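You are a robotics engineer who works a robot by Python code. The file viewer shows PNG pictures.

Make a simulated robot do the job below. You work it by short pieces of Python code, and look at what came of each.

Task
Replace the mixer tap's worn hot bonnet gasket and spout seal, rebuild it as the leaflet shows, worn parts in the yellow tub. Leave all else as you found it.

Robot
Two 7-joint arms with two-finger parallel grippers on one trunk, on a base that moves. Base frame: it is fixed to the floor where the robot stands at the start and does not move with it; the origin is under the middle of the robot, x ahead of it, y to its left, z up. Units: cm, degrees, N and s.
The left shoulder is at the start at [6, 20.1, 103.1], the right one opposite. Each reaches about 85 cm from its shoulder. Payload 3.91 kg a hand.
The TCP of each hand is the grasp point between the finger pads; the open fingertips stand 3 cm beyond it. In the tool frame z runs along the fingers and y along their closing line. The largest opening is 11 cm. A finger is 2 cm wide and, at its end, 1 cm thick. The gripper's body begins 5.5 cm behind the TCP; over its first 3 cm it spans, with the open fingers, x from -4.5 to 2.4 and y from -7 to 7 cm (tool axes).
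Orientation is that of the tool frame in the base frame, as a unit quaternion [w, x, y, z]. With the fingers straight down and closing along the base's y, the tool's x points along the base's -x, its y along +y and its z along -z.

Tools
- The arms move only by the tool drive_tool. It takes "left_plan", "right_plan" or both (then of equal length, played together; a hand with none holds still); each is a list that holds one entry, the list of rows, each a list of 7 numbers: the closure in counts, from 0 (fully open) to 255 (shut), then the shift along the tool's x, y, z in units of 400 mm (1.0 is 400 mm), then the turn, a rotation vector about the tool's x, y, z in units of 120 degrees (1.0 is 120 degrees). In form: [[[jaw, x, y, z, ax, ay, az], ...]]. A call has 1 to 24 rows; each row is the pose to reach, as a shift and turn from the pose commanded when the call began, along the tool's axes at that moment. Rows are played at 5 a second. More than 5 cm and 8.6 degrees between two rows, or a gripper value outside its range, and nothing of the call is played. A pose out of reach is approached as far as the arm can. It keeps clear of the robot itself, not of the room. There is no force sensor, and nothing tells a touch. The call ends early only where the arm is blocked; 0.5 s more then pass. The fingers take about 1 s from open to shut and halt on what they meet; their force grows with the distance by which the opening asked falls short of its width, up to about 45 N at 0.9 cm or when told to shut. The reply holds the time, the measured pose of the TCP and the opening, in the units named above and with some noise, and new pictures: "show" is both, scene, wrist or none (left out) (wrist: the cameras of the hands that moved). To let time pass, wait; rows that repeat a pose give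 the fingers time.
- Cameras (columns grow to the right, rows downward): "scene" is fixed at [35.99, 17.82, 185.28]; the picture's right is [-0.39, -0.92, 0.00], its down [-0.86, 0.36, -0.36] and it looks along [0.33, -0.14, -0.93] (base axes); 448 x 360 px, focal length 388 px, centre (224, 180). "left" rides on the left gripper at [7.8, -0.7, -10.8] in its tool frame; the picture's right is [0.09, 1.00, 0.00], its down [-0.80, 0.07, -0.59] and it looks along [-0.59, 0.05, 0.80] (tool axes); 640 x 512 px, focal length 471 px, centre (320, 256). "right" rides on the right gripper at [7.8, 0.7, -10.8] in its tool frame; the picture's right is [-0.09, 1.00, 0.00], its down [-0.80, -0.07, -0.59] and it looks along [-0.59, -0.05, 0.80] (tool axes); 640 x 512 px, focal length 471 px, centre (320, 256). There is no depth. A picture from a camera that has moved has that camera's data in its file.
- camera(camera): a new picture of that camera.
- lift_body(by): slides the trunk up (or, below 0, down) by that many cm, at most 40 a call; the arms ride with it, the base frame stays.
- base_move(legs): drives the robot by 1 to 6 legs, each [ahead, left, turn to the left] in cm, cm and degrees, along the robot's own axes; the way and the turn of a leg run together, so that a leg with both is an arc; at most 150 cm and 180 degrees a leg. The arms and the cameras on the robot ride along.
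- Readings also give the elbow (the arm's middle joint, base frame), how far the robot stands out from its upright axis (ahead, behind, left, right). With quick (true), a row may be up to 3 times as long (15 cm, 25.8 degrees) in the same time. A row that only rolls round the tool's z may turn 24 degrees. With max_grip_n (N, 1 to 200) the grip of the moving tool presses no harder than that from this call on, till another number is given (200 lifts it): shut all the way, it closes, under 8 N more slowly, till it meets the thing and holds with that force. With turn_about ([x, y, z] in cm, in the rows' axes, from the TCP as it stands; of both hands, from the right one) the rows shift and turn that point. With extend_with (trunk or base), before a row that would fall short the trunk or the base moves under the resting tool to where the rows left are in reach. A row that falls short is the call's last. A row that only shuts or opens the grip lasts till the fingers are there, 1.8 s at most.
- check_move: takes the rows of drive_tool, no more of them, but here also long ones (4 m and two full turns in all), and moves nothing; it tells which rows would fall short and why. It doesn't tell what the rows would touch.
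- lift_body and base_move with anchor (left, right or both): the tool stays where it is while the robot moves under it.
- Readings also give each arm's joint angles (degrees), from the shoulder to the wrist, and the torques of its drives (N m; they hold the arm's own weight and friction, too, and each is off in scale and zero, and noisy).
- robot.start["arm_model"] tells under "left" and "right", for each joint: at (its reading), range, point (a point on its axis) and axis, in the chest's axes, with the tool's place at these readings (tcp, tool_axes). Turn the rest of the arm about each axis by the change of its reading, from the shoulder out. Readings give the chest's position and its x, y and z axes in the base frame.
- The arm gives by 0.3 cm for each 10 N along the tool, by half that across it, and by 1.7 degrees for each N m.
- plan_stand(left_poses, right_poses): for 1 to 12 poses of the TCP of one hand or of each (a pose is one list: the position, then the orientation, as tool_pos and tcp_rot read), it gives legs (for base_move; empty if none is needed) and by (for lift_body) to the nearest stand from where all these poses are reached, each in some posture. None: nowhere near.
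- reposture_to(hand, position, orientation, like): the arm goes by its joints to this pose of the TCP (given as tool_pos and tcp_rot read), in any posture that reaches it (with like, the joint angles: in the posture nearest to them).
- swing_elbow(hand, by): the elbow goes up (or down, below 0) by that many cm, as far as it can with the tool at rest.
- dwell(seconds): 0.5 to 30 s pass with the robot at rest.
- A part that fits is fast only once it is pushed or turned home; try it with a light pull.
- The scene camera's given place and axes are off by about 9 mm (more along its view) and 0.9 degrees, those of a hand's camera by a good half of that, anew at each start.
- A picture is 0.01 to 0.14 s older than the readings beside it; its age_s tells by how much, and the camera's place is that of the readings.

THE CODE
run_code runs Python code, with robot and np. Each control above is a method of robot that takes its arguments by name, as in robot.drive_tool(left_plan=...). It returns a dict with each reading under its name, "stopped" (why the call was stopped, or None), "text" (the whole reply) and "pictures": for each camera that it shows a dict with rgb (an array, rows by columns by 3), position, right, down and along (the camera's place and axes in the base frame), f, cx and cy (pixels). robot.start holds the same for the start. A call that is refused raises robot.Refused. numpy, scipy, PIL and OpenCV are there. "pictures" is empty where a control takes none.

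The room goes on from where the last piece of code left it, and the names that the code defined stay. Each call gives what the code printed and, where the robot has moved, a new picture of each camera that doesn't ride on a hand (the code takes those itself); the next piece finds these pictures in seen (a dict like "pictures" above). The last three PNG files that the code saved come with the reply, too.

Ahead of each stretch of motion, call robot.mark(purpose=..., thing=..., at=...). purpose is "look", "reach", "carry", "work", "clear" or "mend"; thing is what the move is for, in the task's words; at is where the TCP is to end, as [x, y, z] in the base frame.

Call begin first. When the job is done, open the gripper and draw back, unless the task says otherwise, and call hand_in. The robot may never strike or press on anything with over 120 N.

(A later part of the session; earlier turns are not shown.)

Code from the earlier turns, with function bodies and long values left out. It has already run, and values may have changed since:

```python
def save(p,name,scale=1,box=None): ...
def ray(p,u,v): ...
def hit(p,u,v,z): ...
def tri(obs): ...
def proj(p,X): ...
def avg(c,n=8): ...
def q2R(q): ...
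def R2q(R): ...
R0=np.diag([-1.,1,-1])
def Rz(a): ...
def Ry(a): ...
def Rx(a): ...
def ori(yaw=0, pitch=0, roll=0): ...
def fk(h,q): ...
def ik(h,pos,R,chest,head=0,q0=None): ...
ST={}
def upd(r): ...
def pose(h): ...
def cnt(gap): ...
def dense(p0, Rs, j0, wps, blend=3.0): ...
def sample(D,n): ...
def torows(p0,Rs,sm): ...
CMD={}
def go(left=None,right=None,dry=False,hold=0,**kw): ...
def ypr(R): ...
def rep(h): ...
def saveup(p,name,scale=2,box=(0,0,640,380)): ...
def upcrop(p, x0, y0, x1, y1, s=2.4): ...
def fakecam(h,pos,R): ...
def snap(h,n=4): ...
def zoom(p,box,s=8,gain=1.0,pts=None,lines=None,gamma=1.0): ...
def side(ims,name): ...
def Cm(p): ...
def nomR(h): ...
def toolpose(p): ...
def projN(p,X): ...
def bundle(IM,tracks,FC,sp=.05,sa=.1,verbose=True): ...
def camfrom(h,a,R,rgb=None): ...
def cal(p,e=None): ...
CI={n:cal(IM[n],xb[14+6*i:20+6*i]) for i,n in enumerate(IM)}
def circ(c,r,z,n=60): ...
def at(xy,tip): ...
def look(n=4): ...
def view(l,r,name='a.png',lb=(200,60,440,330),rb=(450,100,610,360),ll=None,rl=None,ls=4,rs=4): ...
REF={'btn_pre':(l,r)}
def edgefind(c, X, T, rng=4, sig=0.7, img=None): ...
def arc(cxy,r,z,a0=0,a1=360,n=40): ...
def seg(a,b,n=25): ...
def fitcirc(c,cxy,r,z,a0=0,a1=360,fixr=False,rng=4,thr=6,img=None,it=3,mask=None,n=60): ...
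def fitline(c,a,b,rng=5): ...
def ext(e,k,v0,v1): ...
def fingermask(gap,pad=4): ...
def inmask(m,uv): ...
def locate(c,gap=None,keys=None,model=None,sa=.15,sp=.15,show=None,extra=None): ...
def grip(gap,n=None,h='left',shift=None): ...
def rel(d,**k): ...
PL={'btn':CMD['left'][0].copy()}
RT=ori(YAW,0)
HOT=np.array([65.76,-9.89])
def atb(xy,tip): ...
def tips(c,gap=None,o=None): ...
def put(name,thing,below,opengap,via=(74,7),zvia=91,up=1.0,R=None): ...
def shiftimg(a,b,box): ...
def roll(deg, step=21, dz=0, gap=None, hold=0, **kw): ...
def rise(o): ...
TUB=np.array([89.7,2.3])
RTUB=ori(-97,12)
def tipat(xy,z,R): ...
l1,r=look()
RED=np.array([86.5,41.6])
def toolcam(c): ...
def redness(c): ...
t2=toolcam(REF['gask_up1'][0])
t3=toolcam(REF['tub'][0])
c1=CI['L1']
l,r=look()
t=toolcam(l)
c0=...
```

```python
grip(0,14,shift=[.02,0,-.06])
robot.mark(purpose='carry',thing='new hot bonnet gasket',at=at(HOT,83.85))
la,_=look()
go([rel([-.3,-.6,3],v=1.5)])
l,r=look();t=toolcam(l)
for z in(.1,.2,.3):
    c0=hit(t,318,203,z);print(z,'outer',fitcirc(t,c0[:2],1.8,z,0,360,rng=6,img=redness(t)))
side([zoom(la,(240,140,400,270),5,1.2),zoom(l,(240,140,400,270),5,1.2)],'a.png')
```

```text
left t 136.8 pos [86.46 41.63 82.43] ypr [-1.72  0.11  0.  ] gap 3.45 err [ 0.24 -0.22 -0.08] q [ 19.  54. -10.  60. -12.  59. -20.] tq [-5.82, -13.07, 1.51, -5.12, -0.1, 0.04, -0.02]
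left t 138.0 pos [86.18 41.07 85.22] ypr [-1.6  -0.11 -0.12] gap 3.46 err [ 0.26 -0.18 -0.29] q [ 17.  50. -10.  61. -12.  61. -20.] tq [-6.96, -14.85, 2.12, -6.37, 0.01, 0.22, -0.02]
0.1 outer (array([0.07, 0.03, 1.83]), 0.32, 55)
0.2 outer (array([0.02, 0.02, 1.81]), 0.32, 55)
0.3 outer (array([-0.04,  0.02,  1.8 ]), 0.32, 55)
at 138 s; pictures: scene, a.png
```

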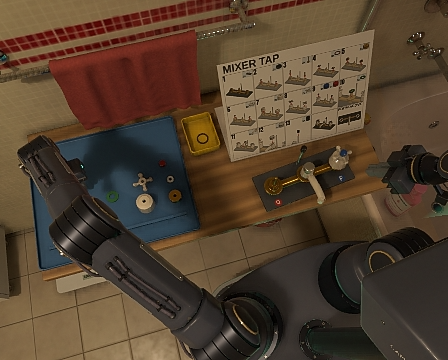

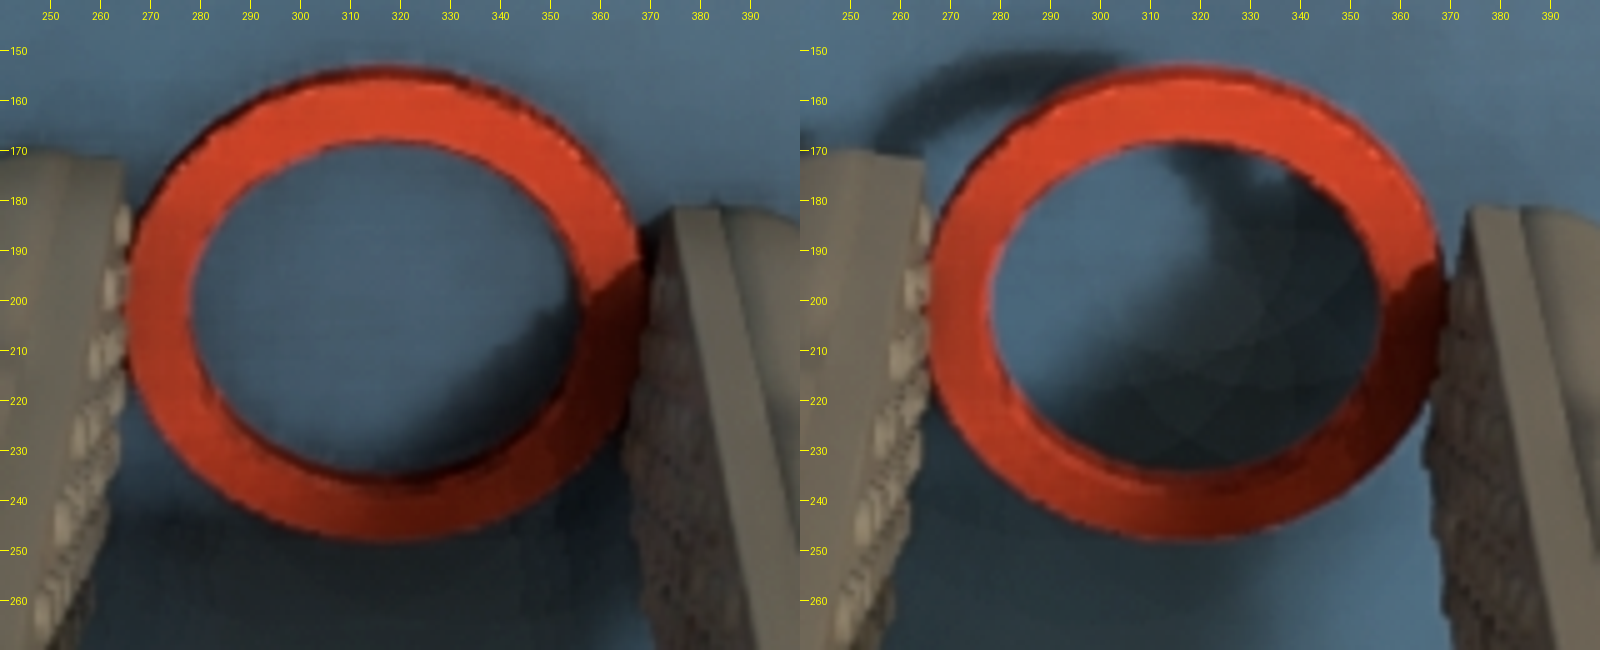

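```python
BIAS=np.array([0.0,.22,-.05])
go([dict(p=at((82,32),88),b=4),dict(p=at((70,2),92),b=7),dict(p=atb(HOT,92),b=1.5),dict(p=atb(HOT,88),v=2.2,b=0),dict(p=atb(HOT,85.7),v=1.2)])
l,r=look();o=locate(l);REF['red_over']=(o,r)
z=o['tp'][2]-3+.2
print('ring',fitcirc(o,o['tp'][:2],1.8,z,90,270,rng=4,img=redness(o),fixr=True),fitcirc(o,o['tp'][:2],1.8,z,-75,75,rng=4,fixr=True))
print('stem foot',fitcirc(o,HOT,.92,85.2,100,260,rng=3),'flange',fitcirc(o,HOT,2.52,83.5,110,250,rng=3))
for k in('gask_pre','gask_g'):
    oo=REF[k][0];print(k,fitcirc(oo,HOT,1.3,85.2,-120,120,rng=3),fitcirc(oo,HOT,.92,85.2,100,260,rng=3),fitcirc(oo,HOT,2.52,83.5,110,250,rng=3))
view(o,r,'b.png',lb=(240,90,400,290),rb=(465,130,575,260),ls=5,rs=7)
```

```text
left t 142.0 pos [65.85 -9.88 88.42] ypr [-1.6  -0.11 -0.12] gap 3.46 err [ 0.09 -0.21 -0.23] q [-46.  48.  -5. 100. -15.  46.  52.] tq [-4.34, -10.66, 2.07, -5.0, -0.05, 0.04, 0.04]
loc [65.78 -9.88 88.6 ] d [ 0.02 -0.21 -0.05  0.1  -0.03 -0.06] inl 81 of 95 sd [0.01 0.01 0.01]
ring (array([65.78, -9.85,  1.8 ]), 0.49, 52) (array([65.76, -9.88,  1.8 ]), 0.15, 51)
stem foot (array([65.75, -9.88,  0.93]), 0.15, 57) flange (array([65.74, -9.89,  2.6 ]), 0.13, 60)
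gask_pre (array([65.75, -9.87,  1.29]), 0.28, 48) (array([65.72, -9.88,  0.89]), 0.04, 51) (array([65.69, -9.92,  2.53]), 0.6, 59)
gask_g (array([65.74, -9.87,  1.29]), 0.22, 48) (array([65.71, -9.89,  0.89]), 0.07, 53) (array([65.67, -9.92,  2.52]), 0.28, 59)
at 142 s; pictures: scene, b.png
```

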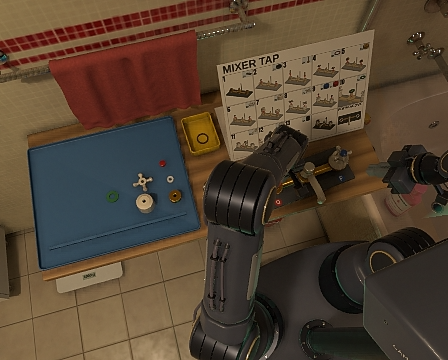

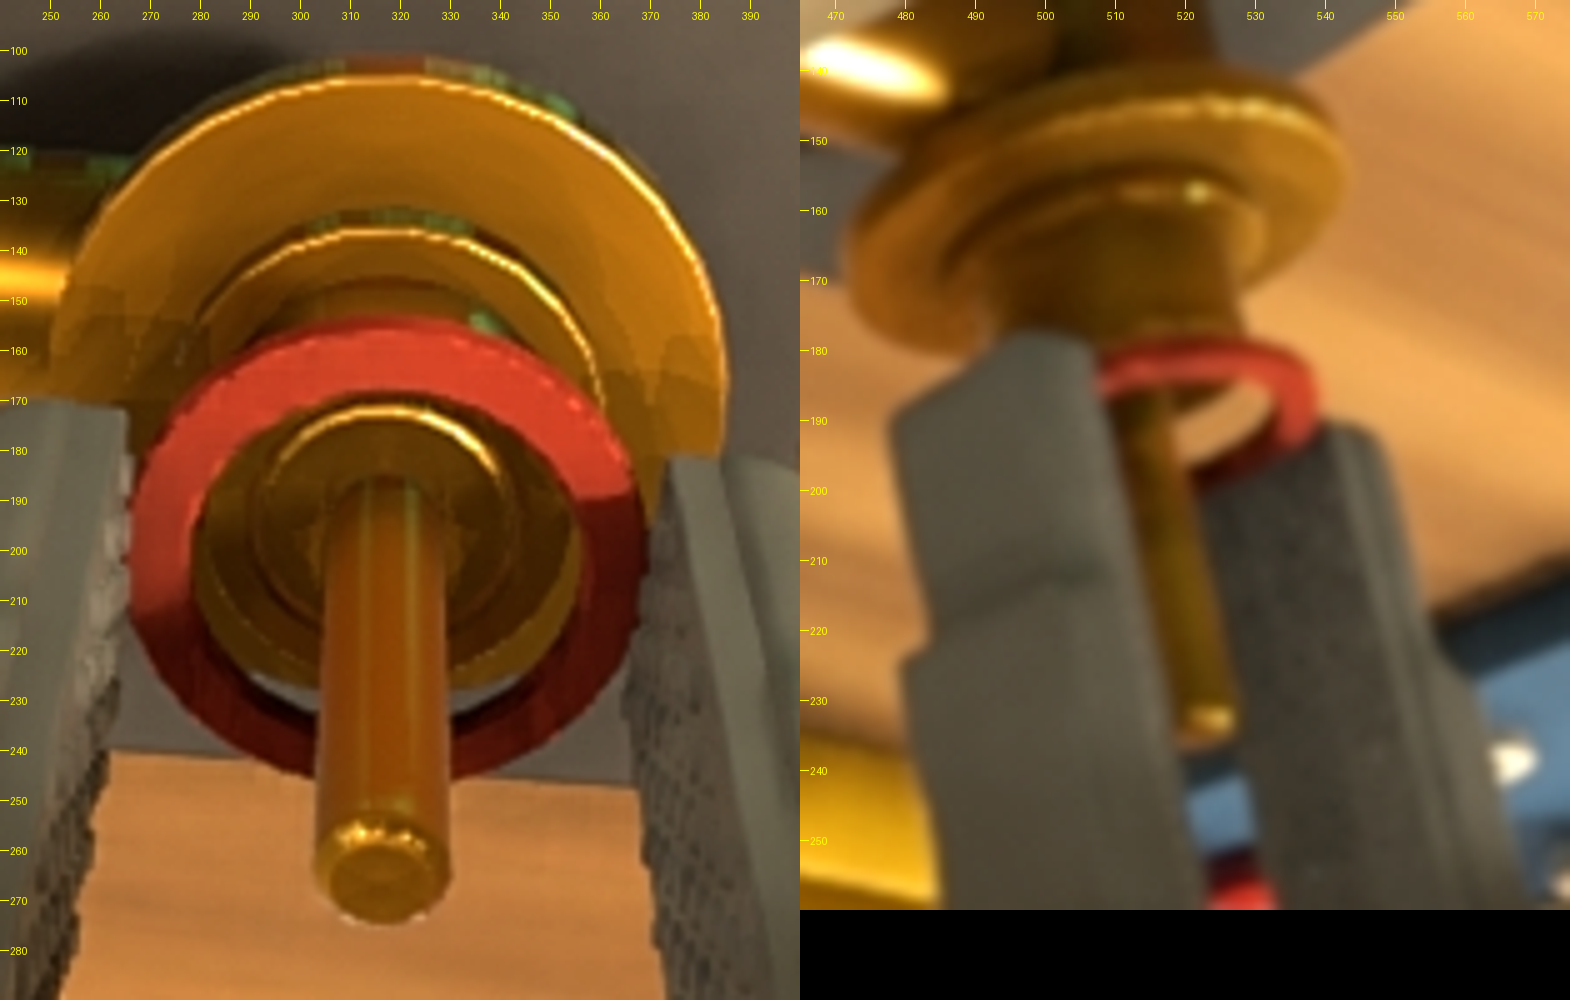

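```python
go([rel([-.02,0,-.8],v=.25)])
l,r=look();o=locate(l)
z=o['tp'][2]-3+.2
print('ring',fitcirc(o,o['tp'][:2],1.8,z,90,270,rng=4,img=redness(o),fixr=True),fitcirc(o,o['tp'][:2],1.8,z,-75,75,rng=4,fixr=True))
view(o,r,'b.png',lb=(240,100,400,290),rb=(465,130,575,240),ls=5,rs=7)
```

```text
left t 143.6 pos [65.95 -9.73 87.61] ypr [-1.6  -0.11 -0.12] gap 3.46 err [ 0.21 -0.06 -0.24] q [-46.  49.  -6. 100. -15.  45.  52.] tq [-4.39, -11.23, 2.25, -5.01, 0.0, 0.18, 0.02]
loc [65.81 -9.84 87.86] d [ 0.07 -0.17  0.01  0.09 -0.02 -0.05] inl 83 of 99 sd [0.01 0.01 0.01]
ring (array([65.81, -9.8 ,  1.8 ]), 0.43, 49) (array([65.8 , -9.84,  1.8 ]), 0.13, 49)
at 144 s; pictures: scene, b.png
```

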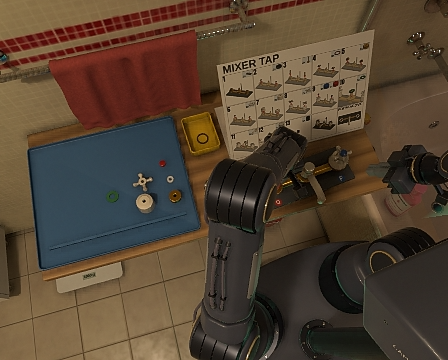

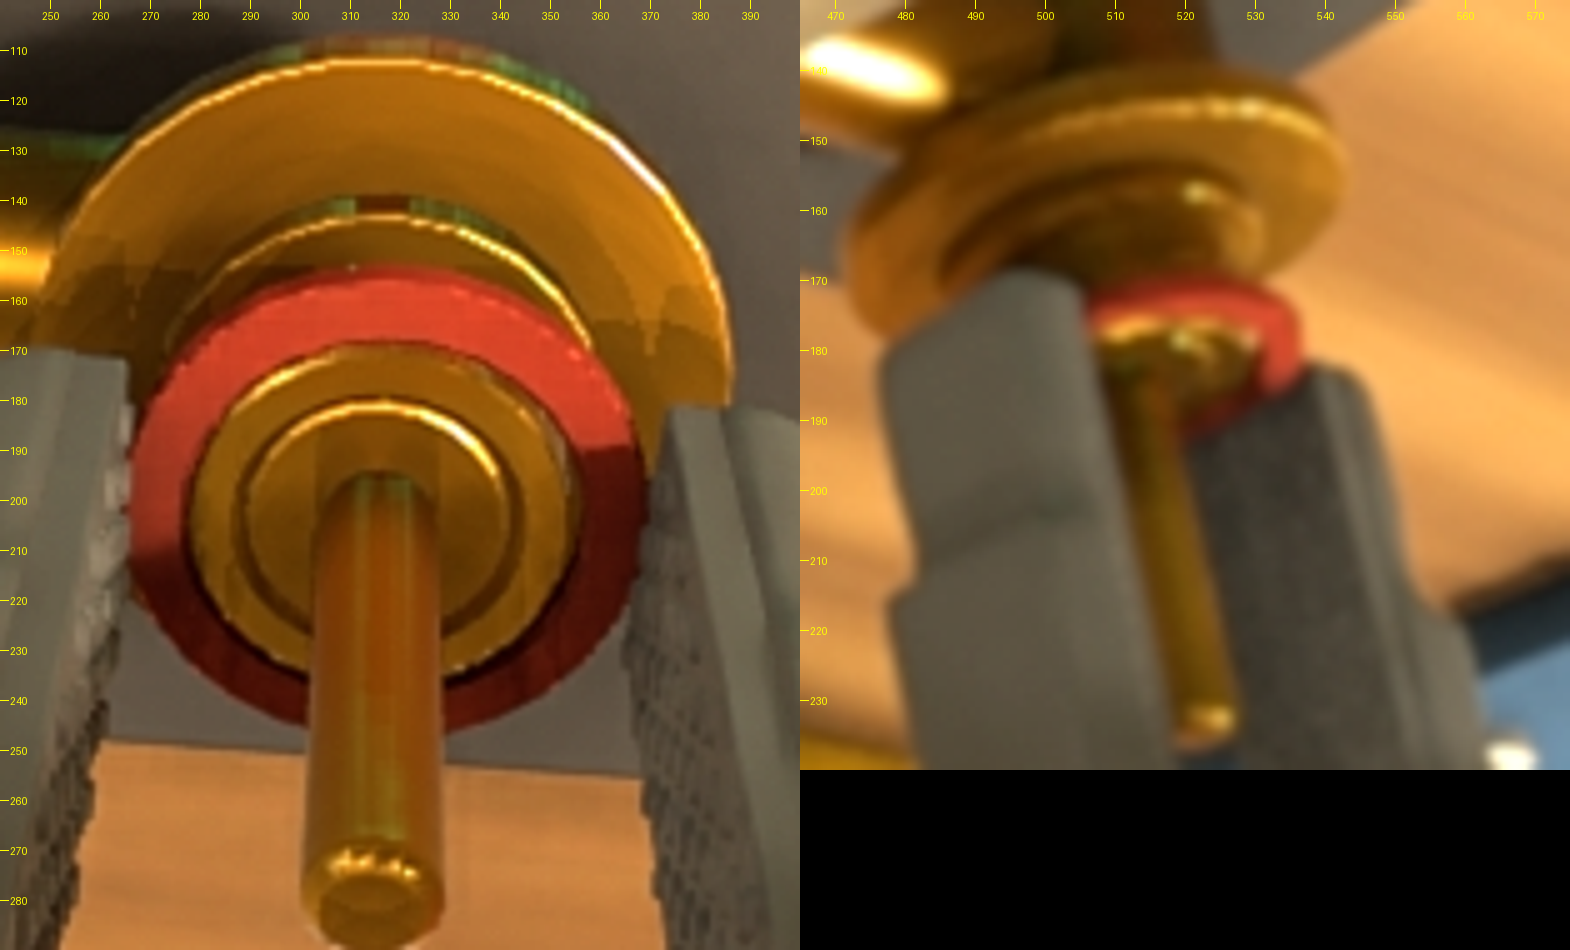

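```python
go([rel([-.04,-.03,-1.2],v=.4)])
l,r0=look();o0=locate(l)
robot.mark(purpose='clear',thing='new hot bonnet gasket',at=list(CMD['left'][0]))
grip(4.8)
l,r=look();o=locate(l);REF['red_seated']=(o,r)
print('ring',fitcirc(o,HOT,1.8,84.15,90,270,rng=4,img=redness(o)))
oo=REF['gask_pre'][0]
side([zoom(o0,(250,130,390,270),4,1.4),zoom(o,(250,130,390,270),4,1.4),zoom(r,(470,130,555,200),8,1.3)],'b.png')
```

```text
left t 144.8 pos [65.77 -9.8  86.61] ypr [-1.6   0.   -0.11] gap 3.46 err [ 0.07 -0.1  -0.04] q [-46.  50.  -6. 101. -15.  43.  52.] tq [-4.11, -8.61, 1.93, -2.75, 0.14, 0.39, 0.0]
loc [65.74 -9.88 86.85] d [ 0.04 -0.18  0.2   0.1  -0.07  0.07] inl 79 of 91 sd [0.01 0.01 0.01]
left t 145.4 pos [65.7  -9.75 86.47] ypr [-1.49  0.   -0.11] gap 4.84 err [ 0.   -0.05 -0.18] q [-46.  51.  -6. 101. -15.  43.  53.] tq [-4.49, -11.07, 2.14, -4.26, -0.03, 0.14, -0.03]
loc [65.65 -9.78 86.65] d [-0.05 -0.08  0.    0.11  0.    0.12] inl 80 of 88 sd [0.01 0.01 0.01]
ring (array([65.69, -9.86,  1.79]), 0.15, 53)
at 145 s; pictures: scene, b.png
```

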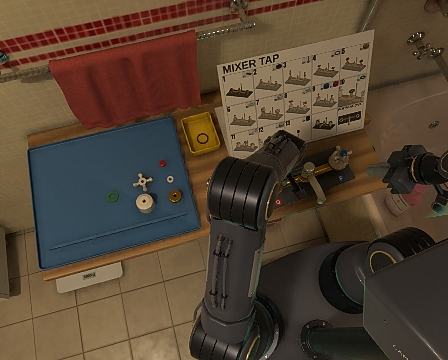

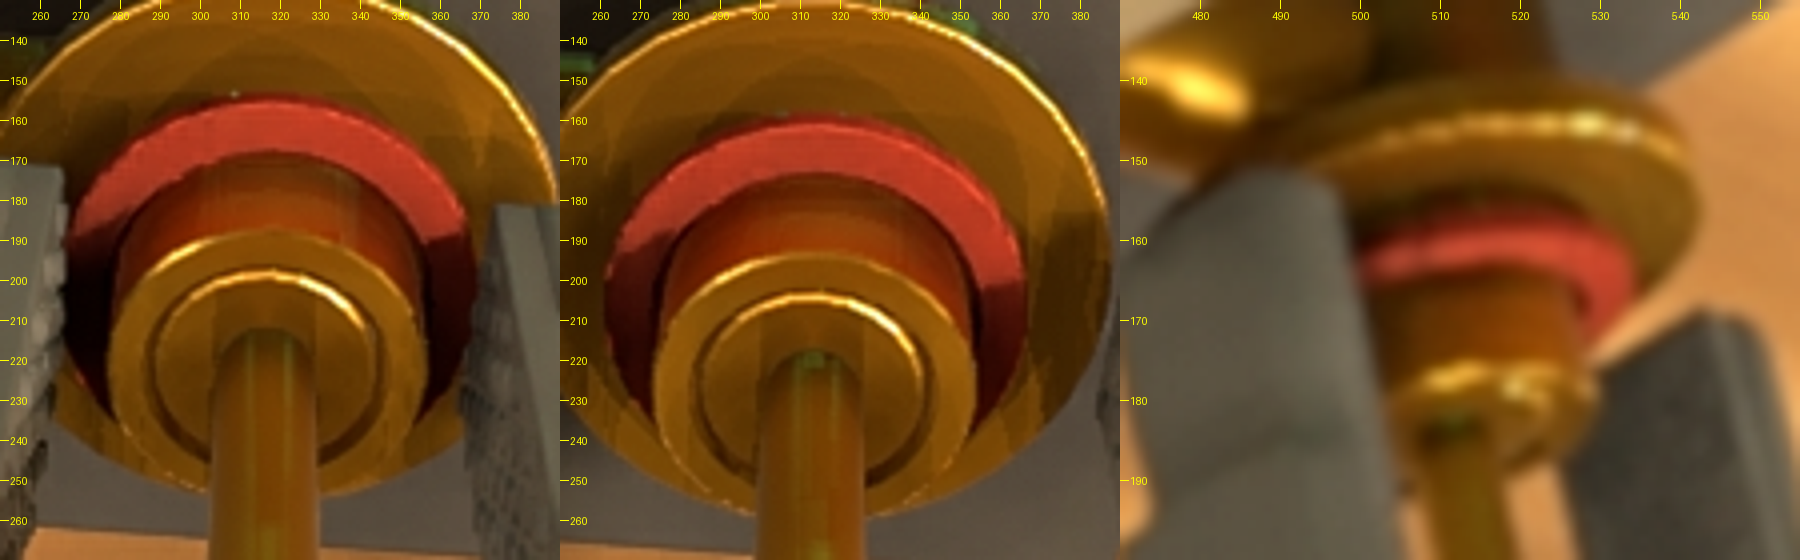

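```python
def fetch(name,thing,gap,dz=0,via=(70,4),up=7.0,zvia=91,R=None):
    p=PL[name]+[0,0,dz];R=RT if R is None else R
    robot.mark(purpose='reach',thing=thing,at=list(p))
    go([rel([0,0,up],v=3,b=1.0),dict(p=at(via,zvia),gap=gap,b=7),dict(p=p+[0,0,6.5],R=R,b=2.5),dict(p=p+[0,0,2],v=2.6,b=0),dict(p=p,v=1.2)])
    l,r=look();return l,r
l,r=fetch('bonnet','hot bonnet',4.8,dz=-.12,up=7.5)
print(shiftimg(REF['bonnet_put'][0],l,(285,165,350,245)),shiftimg(REF['bonnet_put0'][0],l,(285,165,350,245)))
side([zoom(REF['bonnet_put0'][0],(240,130,400,280),5,1.2),zoom(l,(240,130,400,280),5,1.2)],'a.png')
```

```text
left t 148.6 pos [74.49 16.32 82.83] ypr [-1.6   0.   -0.11] gap 4.84 err [-0.01 -0.18 -0.23] q [-11.  41. -12. 106. -21.  36.  18.] tq [-5.74, -11.11, 2.51, -3.7, -0.05, 0.17, -0.02]
[-2.28  6.88  0.95] [-2.09  4.75  0.93]
at 149 s; pictures: scene, a.png
```

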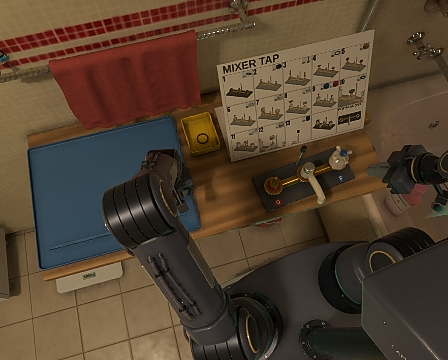

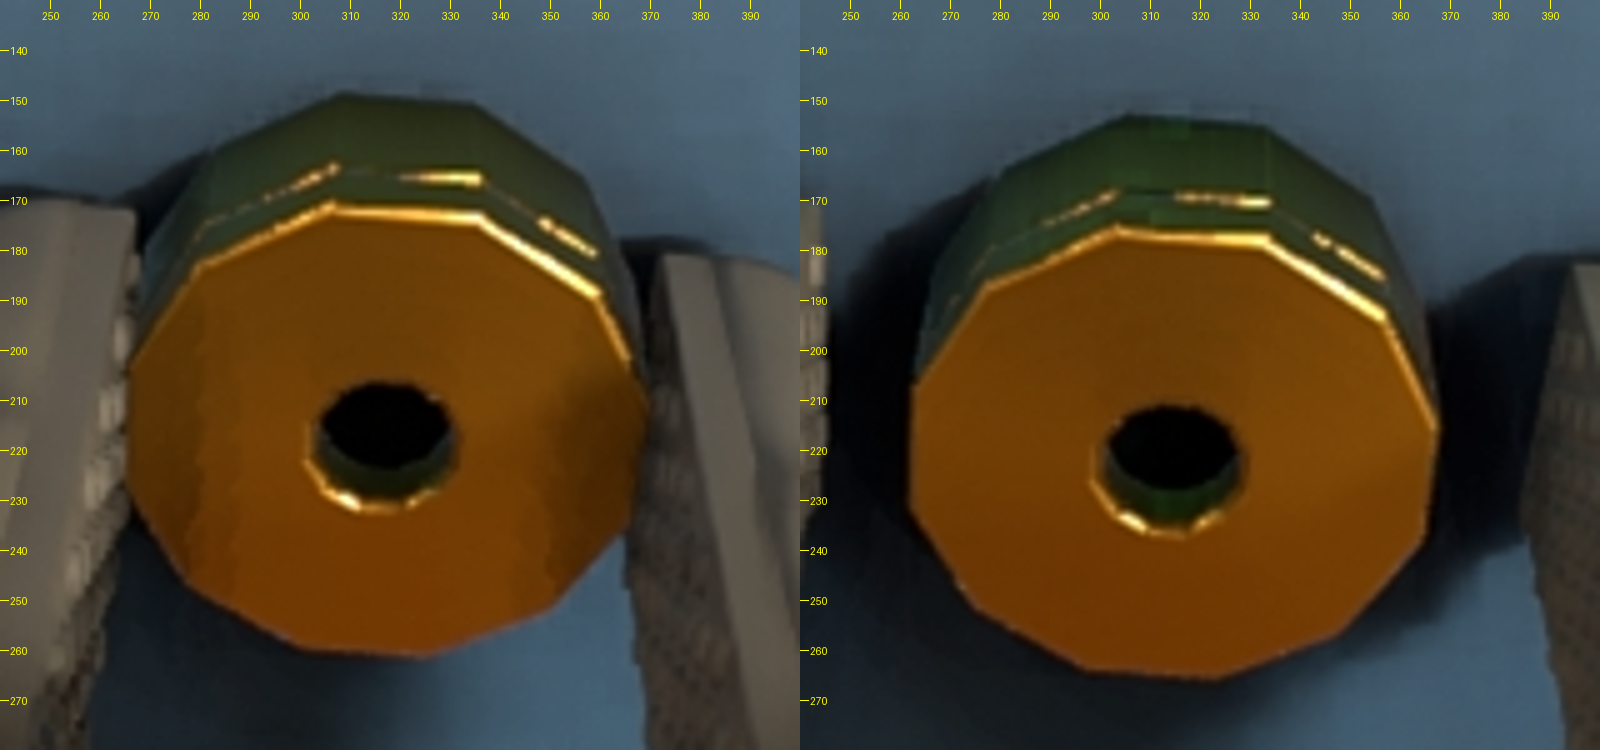

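```python
grip(0,40,shift=[.12,-.06,0])
la,_=look();print(shiftimg(REF['bonnet_put0'][0],la,(285,165,350,245)))
BIAS=np.array([-.04,.2,-.03])
robot.mark(purpose='carry',thing='hot bonnet',at=at(HOT,85.1))
go([rel([0,0,4],b=2,v=2.5),dict(p=at((69,2),92),b=7),dict(p=atb(HOT,92),b=1.5),dict(p=atb(HOT,88.9),v=1.4)])
l,r=look();o=locate(l);REF['bonnet_over']=(o,r)
def hole(o,h,r,a0=-100,a1=100,fixr=False):
    return fitcirc(o,o['tp'][:2],r,o['tp'][2]-3+h,a0,a1,rng=4,fixr=fixr)
print(shiftimg(REF['bonnet_put0'][0],o,(285,165,350,245)))
for k in('bonnet_t6','bonnet_up','bonnet_over'): oo=REF[k][0];print(k,oo['tp'],hole(oo,1.25,1.66,0,360))
view(o,r,'b.png',lb=(250,130,390,280),rb=(465,130,575,280),ls=6,rs=6)
```

```text
left t 149.6 pos [74.69 16.22 82.76] ypr [-1.49 -0.11 -0.  ] gap 3.36 err [ 0.07 -0.22 -0.3 ] q [-11.  41. -12. 106. -20.  36.  18.] tq [-5.71, -10.43, 2.39, -4.49, -0.03, 0.17, 0.0]
[-0.25 -1.59  0.92]
left t 152.3 pos [65.83 -9.77 91.71] ypr [-1.49 -0.11 -0.  ] gap 3.36 err [ 0.11 -0.08 -0.16] q [-47.  44.  -4.  99. -14.  51.  52.] tq [-3.88, -10.93, 2.33, -5.9, -0.08, 0.07, -0.03]
loc [65.68 -9.86 91.88] d [-0.04 -0.17  0.01  0.02 -0.24 -0.23] inl 77 of 85 sd [0.02 0.02 0.01]
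[-0.1  -1.57  0.62]
bonnet_t6 [65.81 -9.92 87.91] (array([65.77, -9.93,  1.68]), 0.64, 52)
bonnet_up [65.71 -9.86 93.46] (array([65.64, -9.86,  1.67]), 0.47, 60)
bonnet_over [65.68 -9.86 91.88] (array([65.58, -9.87,  1.67]), 0.36, 57)
at 152 s; pictures: scene, b.png
```

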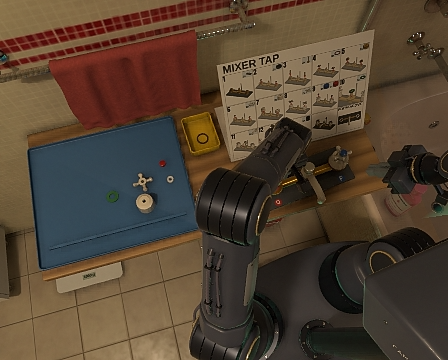

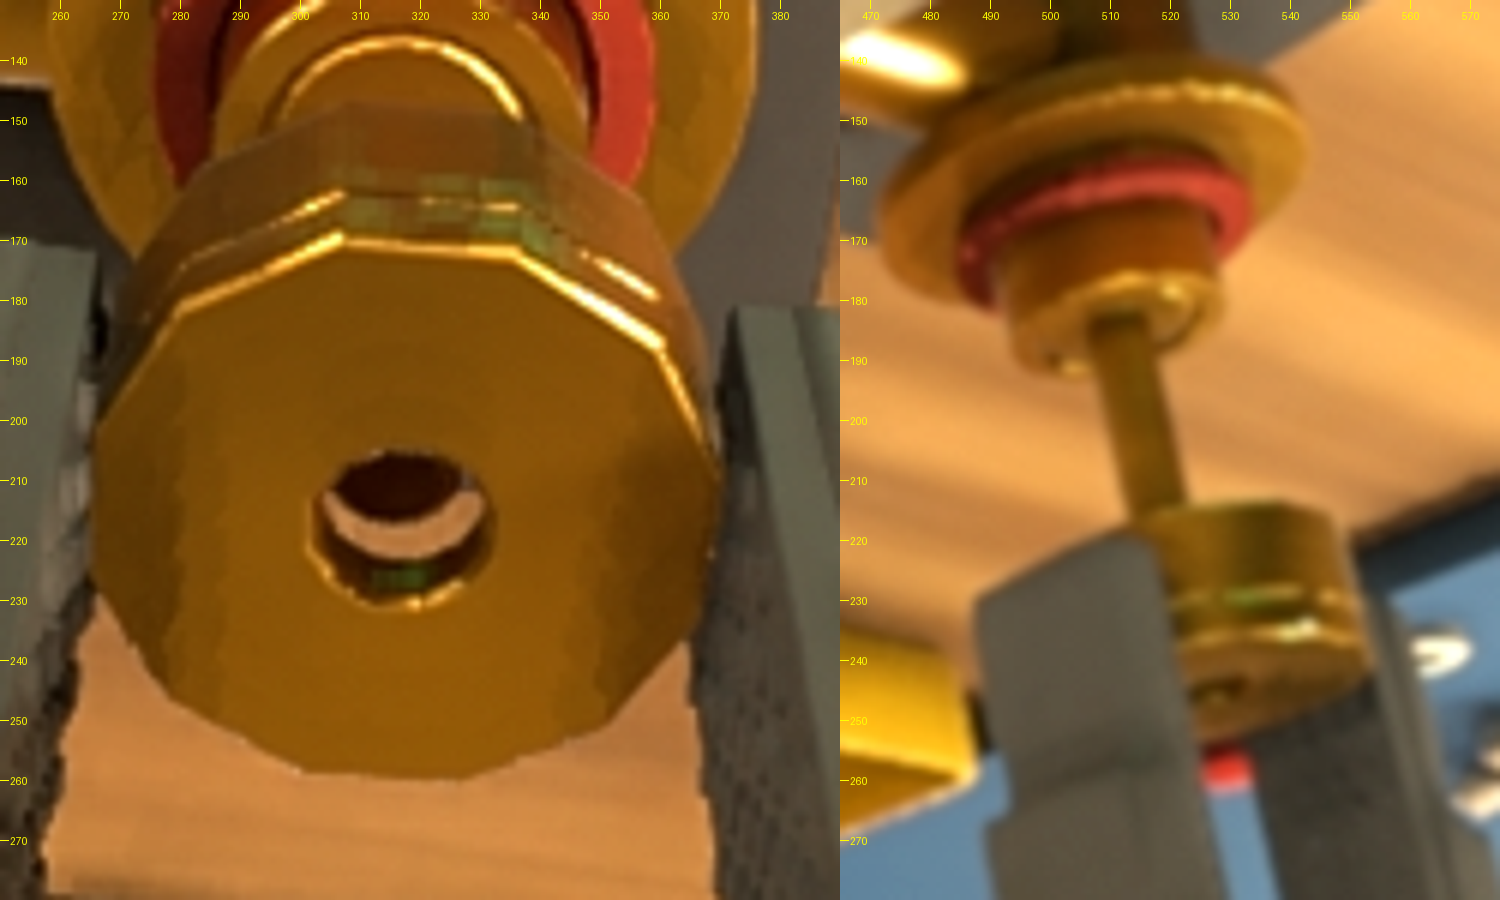

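```python
go([rel([.1,-.03,-.15],v=.2,b=0),rel([.1,-.03,-1.3],v=.4)])
l,r=look();o=locate(l);print(hole(o,1.25,1.66,0,360))
view(o,r,'b.png',lb=(250,130,390,280),rb=(465,130,575,280),ls=5,rs=5)
```

```text
left t 153.6 pos [66.01 -9.83 90.44] ypr [-1.49 -0.11 -0.  ] gap 3.36 err [ 0.19 -0.11 -0.13] q [-46.  46.  -5.  99. -15.  50.  52.] tq [-4.66, -10.83, 2.62, -5.71, 0.03, 0.14, 0.0]
loc [65.83 -9.94 90.66] d [ 0.01 -0.22  0.09  0.12 -0.28 -0.19] inl 78 of 90 sd [0.02 0.02 0.01]
(array([65.74, -9.94,  1.66]), 0.42, 56)
at 154 s; pictures: scene, b.png
```

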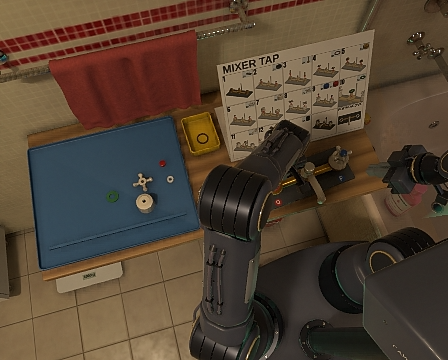

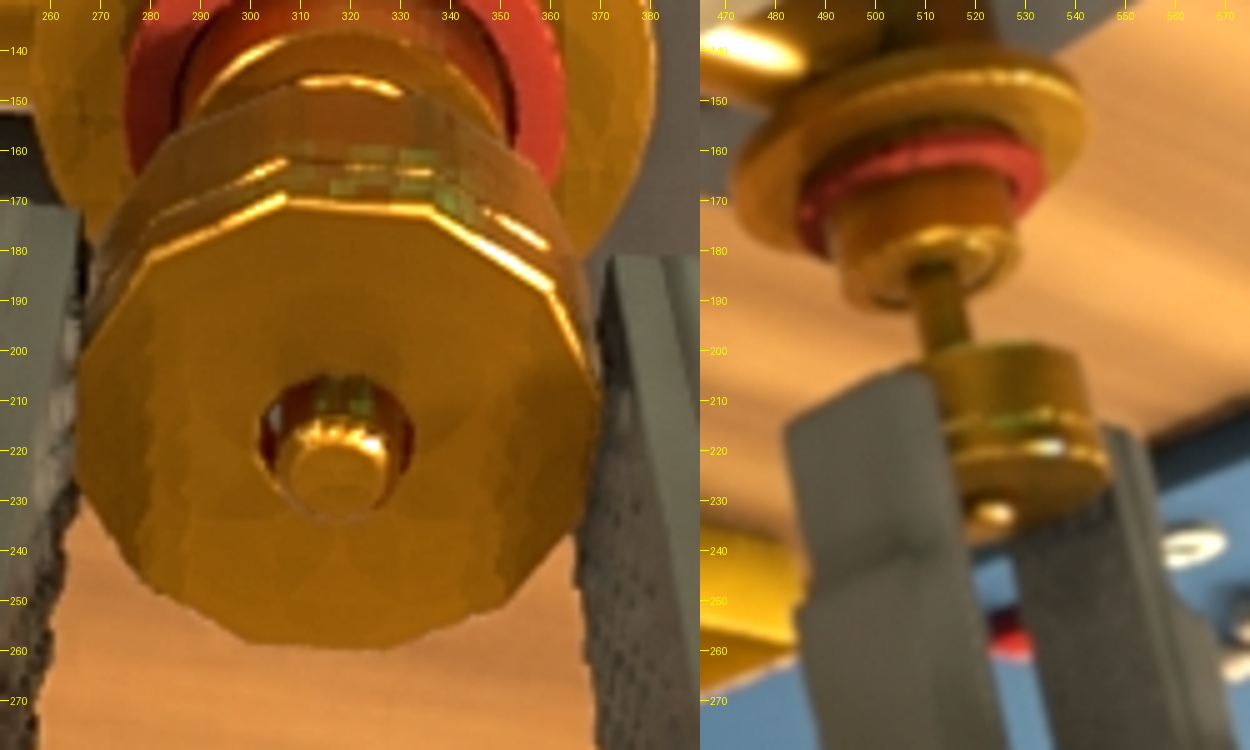

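```python
go([rel([-.02,.02,-1.8],v=.8,b=0),rel([-.03,.03,-2.75],v=.35)])
l,r=look();o=locate(l);print(hole(o,1.25,1.66,0,360),rise(o))
view(o,r,'b.png',lb=(250,110,390,300),rb=(465,130,575,250),ls=4,rs=6)
```

```text
left t 155.0 pos [65.71 -9.91 88.32] ypr [-1.72  0.46  0.12] gap 3.35 err [-0.08 -0.22  0.5 ] q [-46.  48.  -5. 100. -15.  46.  53.] tq [-2.76, -5.5, 0.79, -2.66, -0.18, -0.18, 0.02]
loc [65.87 -9.7  87.7 ] d [ 0.08 -0.01 -0.12 -0.08 -0.01 -0.04] inl 29 of 41 sd [0.02 0.02 0.01]
(array([65.75, -9.72,  1.71]), 0.69, 56) 302.8
at 155 s; pictures: scene, b.png
```

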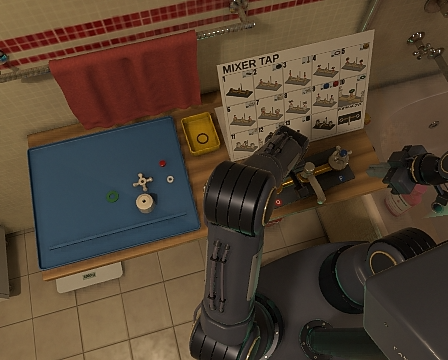

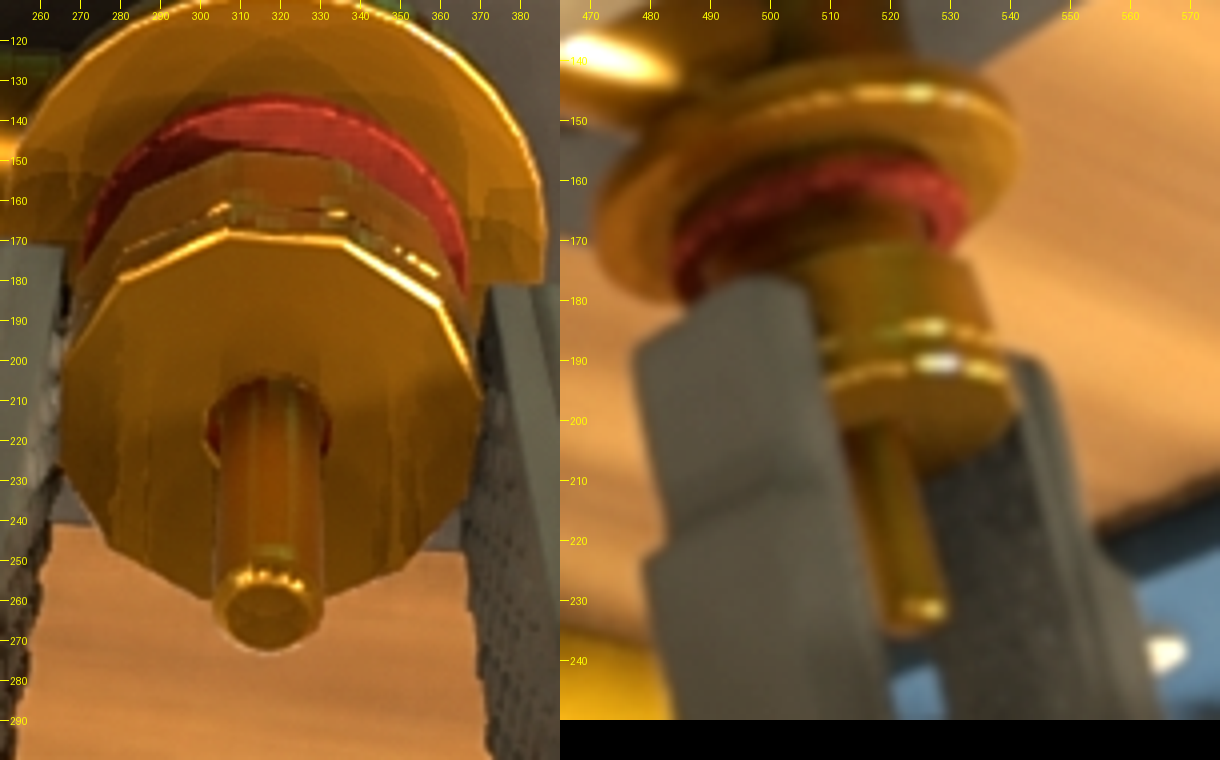

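```python
def reloc(l,dz=0.1,**k):
    a,R=l['meas'];b=np.array(ST['left_tool_pos'])
    return locate(camfrom('left',(a+b)/2+[-.05,0,dz],R,l['rgb']),**k)
o=reloc(l);print(ypr(o['tR']));print(hole(o,1.25,1.66,0,360),hole(o,-.48,1.68,130,230,True))
print('stem tip',fitcirc(o,HOT,.3,89.35,0,360,rng=5))
for k in('gask_up1','red_over','bonnet_t7','bonnet_t6'):
    oo=REF[k][0];print(k,oo['tp'],fitcirc(oo,HOT,.3,89.35,0,360,rng=3))
for k in('bonnet_t6','bonnet_t7','bonnet_over'): oo=REF[k][0];print(k,hole(oo,1.25,1.66,0,360),hole(oo,-.48,1.68,130,230,True))
side([zoom(REF['bonnet_t7'][1],(470,135,560,245),8,1.4),zoom(r,(470,135,560,245),8,1.4)],'b.png')
```

```text
loc [65.68 -9.93 88.52] d [-0.01 -0.03  0.11  0.09 -0.31  0.14] inl 76 of 93 sd [0.01 0.01 0.01]
[-1.62  0.62  0.12]
(array([65.57, -9.94,  1.71]), 0.84, 58) (array([65.61, -9.92,  1.68]), 0.51, 60)
stem tip (array([65.59, -9.94,  0.16]), 0.38, 35)
gask_up1 [65.79 -9.8  88.43] (array([65.71, -9.94,  0.28]), 0.22, 51)
red_over [65.78 -9.88 88.6 ] (array([65.7 , -9.87,  0.29]), 0.24, 52)
bonnet_t7 [65.8  -9.95 88.55] (array([65.73, -9.87,  0.33]), 0.32, 50)
bonnet_t6 [65.81 -9.92 87.91] (array([65.71, -9.92,  0.28]), 0.14, 54)
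bonnet_t6 (array([65.77, -9.93,  1.68]), 0.64, 52) (array([65.77, -9.92,  1.68]), 0.34, 60)
bonnet_t7 (array([65.7 , -9.96,  1.68]), 0.56, 54) (array([65.74, -9.96,  1.68]), 0.49, 60)
bonnet_over (array([65.58, -9.87,  1.67]), 0.36, 57) (array([65.54, -9.88,  1.68]), 0.65, 54)
at 155 s; pictures: b.png
```

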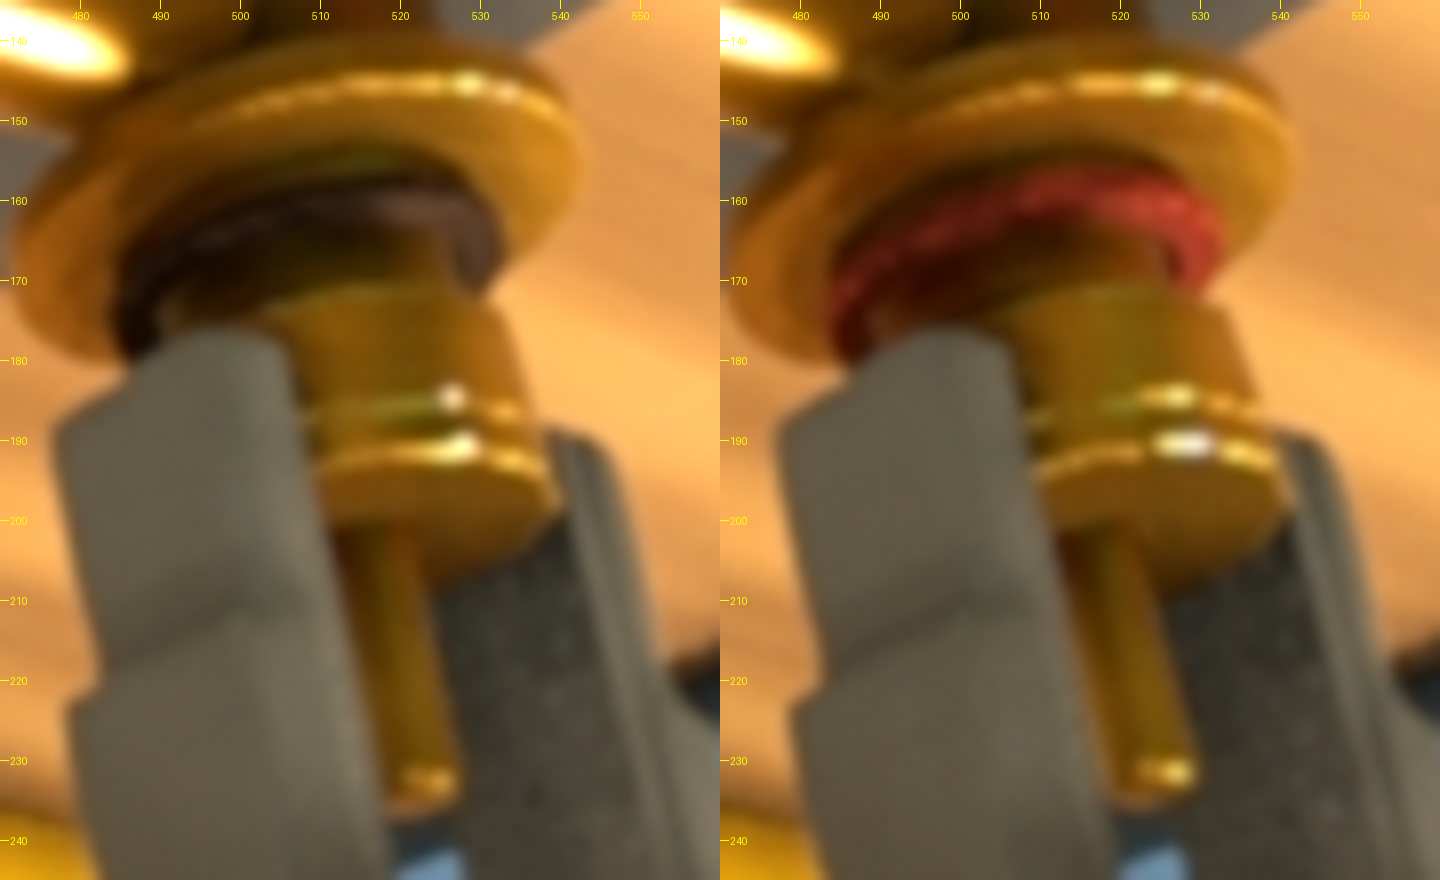

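```python
robot.mark(purpose='mend',thing='hot bonnet',at=at(HOT,85.1))
go([rel([0.03,0,.7],v=.4,b=0),rel([.13,0,.72],v=.1)])
l,r=look();o=reloc(l);print(hole(o,1.25,1.66,0,360),hole(o,-.48,1.68,130,230,True))
view(o,r,'b.png',lb=(250,110,390,300),rb=(465,130,575,250),ls=4,rs=6)
```

```text
left t 156.1 pos [65.89 -9.86 88.29] ypr [-1.72  0.   -0.11] gap 3.32 err [-0.03 -0.17 -0.25] q [-46.  48.  -5. 100. -15.  46.  52.] tq [-4.29, -10.7, 2.3, -5.41, -0.01, 0.14, 0.02]
loc [65.89 -9.89 88.6 ] d [ 0.05 -0.06  0.12  0.26 -0.21 -0.03] inl 75 of 92 sd [0.01 0.01 0.01]
(array([65.78, -9.89,  1.68]), 0.52, 55) (array([65.78, -9.91,  1.68]), 0.47, 60)
at 156 s; pictures: scene, b.png
```

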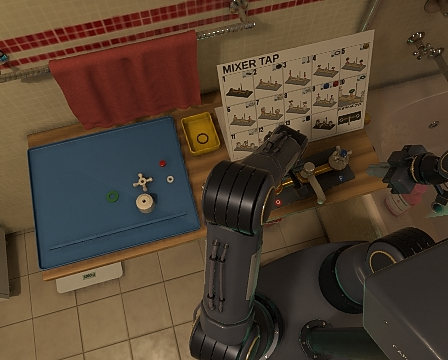

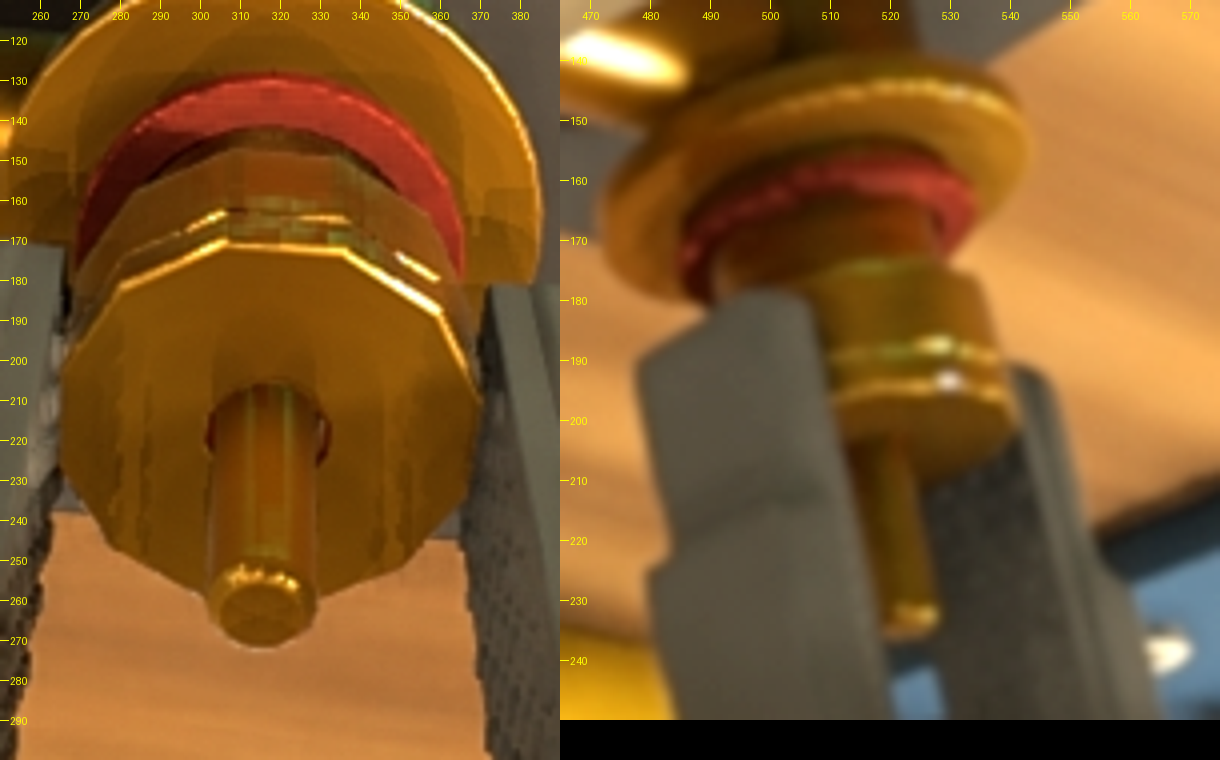

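```python
robot.mark(purpose='carry',thing='hot bonnet',at=at(HOT,85.05))
go([rel([0,0,-.68],v=.2)])
l,r=look();o=reloc(l);print(hole(o,1.25,1.66,0,360),hole(o,-.48,1.68,130,230,True),rise(o))
view(o,r,'b.png',lb=(250,110,390,300),rb=(465,130,575,250),ls=4,rs=6)
```

```text
left t 157.3 pos [65.89 -9.83 87.8 ] ypr [-1.72  0.   -0.23] gap 3.32 err [-0.03 -0.14 -0.06] q [-46.  49.  -5. 100. -15.  45.  53.] tq [-3.69, -10.43, 1.25, -4.97, -0.34, 0.33, 0.01]
loc [65.87 -9.89 87.96] d [-0.03 -0.08  0.08  0.08 -0.2   0.04] inl 78 of 92 sd [0.01 0.01 0.01]
(array([65.77, -9.9 ,  1.68]), 0.53, 58) (array([65.78, -9.92,  1.68]), 0.47, 54) 287.0
at 157 s; pictures: scene, b.png
```

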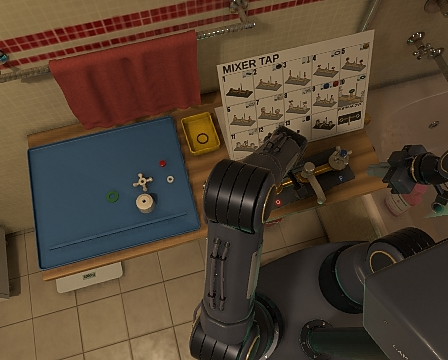

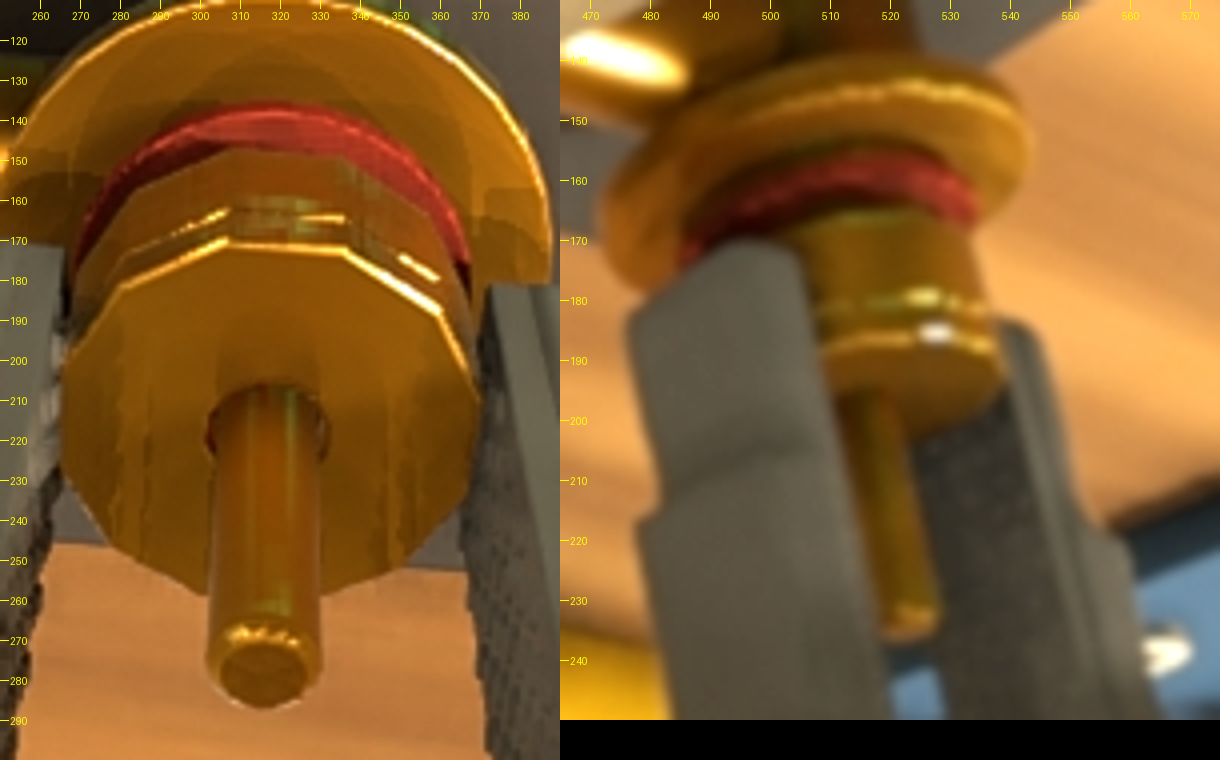

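```python
robot.mark(purpose='work',thing='hot bonnet',at=at(HOT,84.55))
go([rel([-.08,-.05,-.22],R=Rz(-7)@CMD['left'][1])])
l0,r0=look();print(rise(l0))
roll(-203,step=18)
l,r=look();print(rise(l))
side([zoom(l0,(250,110,390,300),4,1.3),zoom(l,(250,110,390,300),4,1.3),zoom(r,(470,135,560,245),6,1.4)],'b.png')
```

```text
left t 157.9 pos [65.89 -9.84 87.79] ypr [-8.26 -0.11 -0.12] gap 3.32 err [ 0.05 -0.1   0.15] q [-45.  49.  -4. 100. -17.  46.  47.] tq [-3.97, -9.18, 3.05, -2.71, 0.1, 0.19, -0.05]
296.0
left t 161.0 pos [65.85 -9.78 87.65] ypr [148.31   0.11   0.03] gap 3.32 err [ 0.01 -0.04  0.01] q [ -14.   58.   40.  100.  -56.   63. -127.] tq [-4.37, -11.65, 5.18, -4.11, -1.0, -0.1, -0.01]
309.7
at 161 s; pictures: scene, b.png
```

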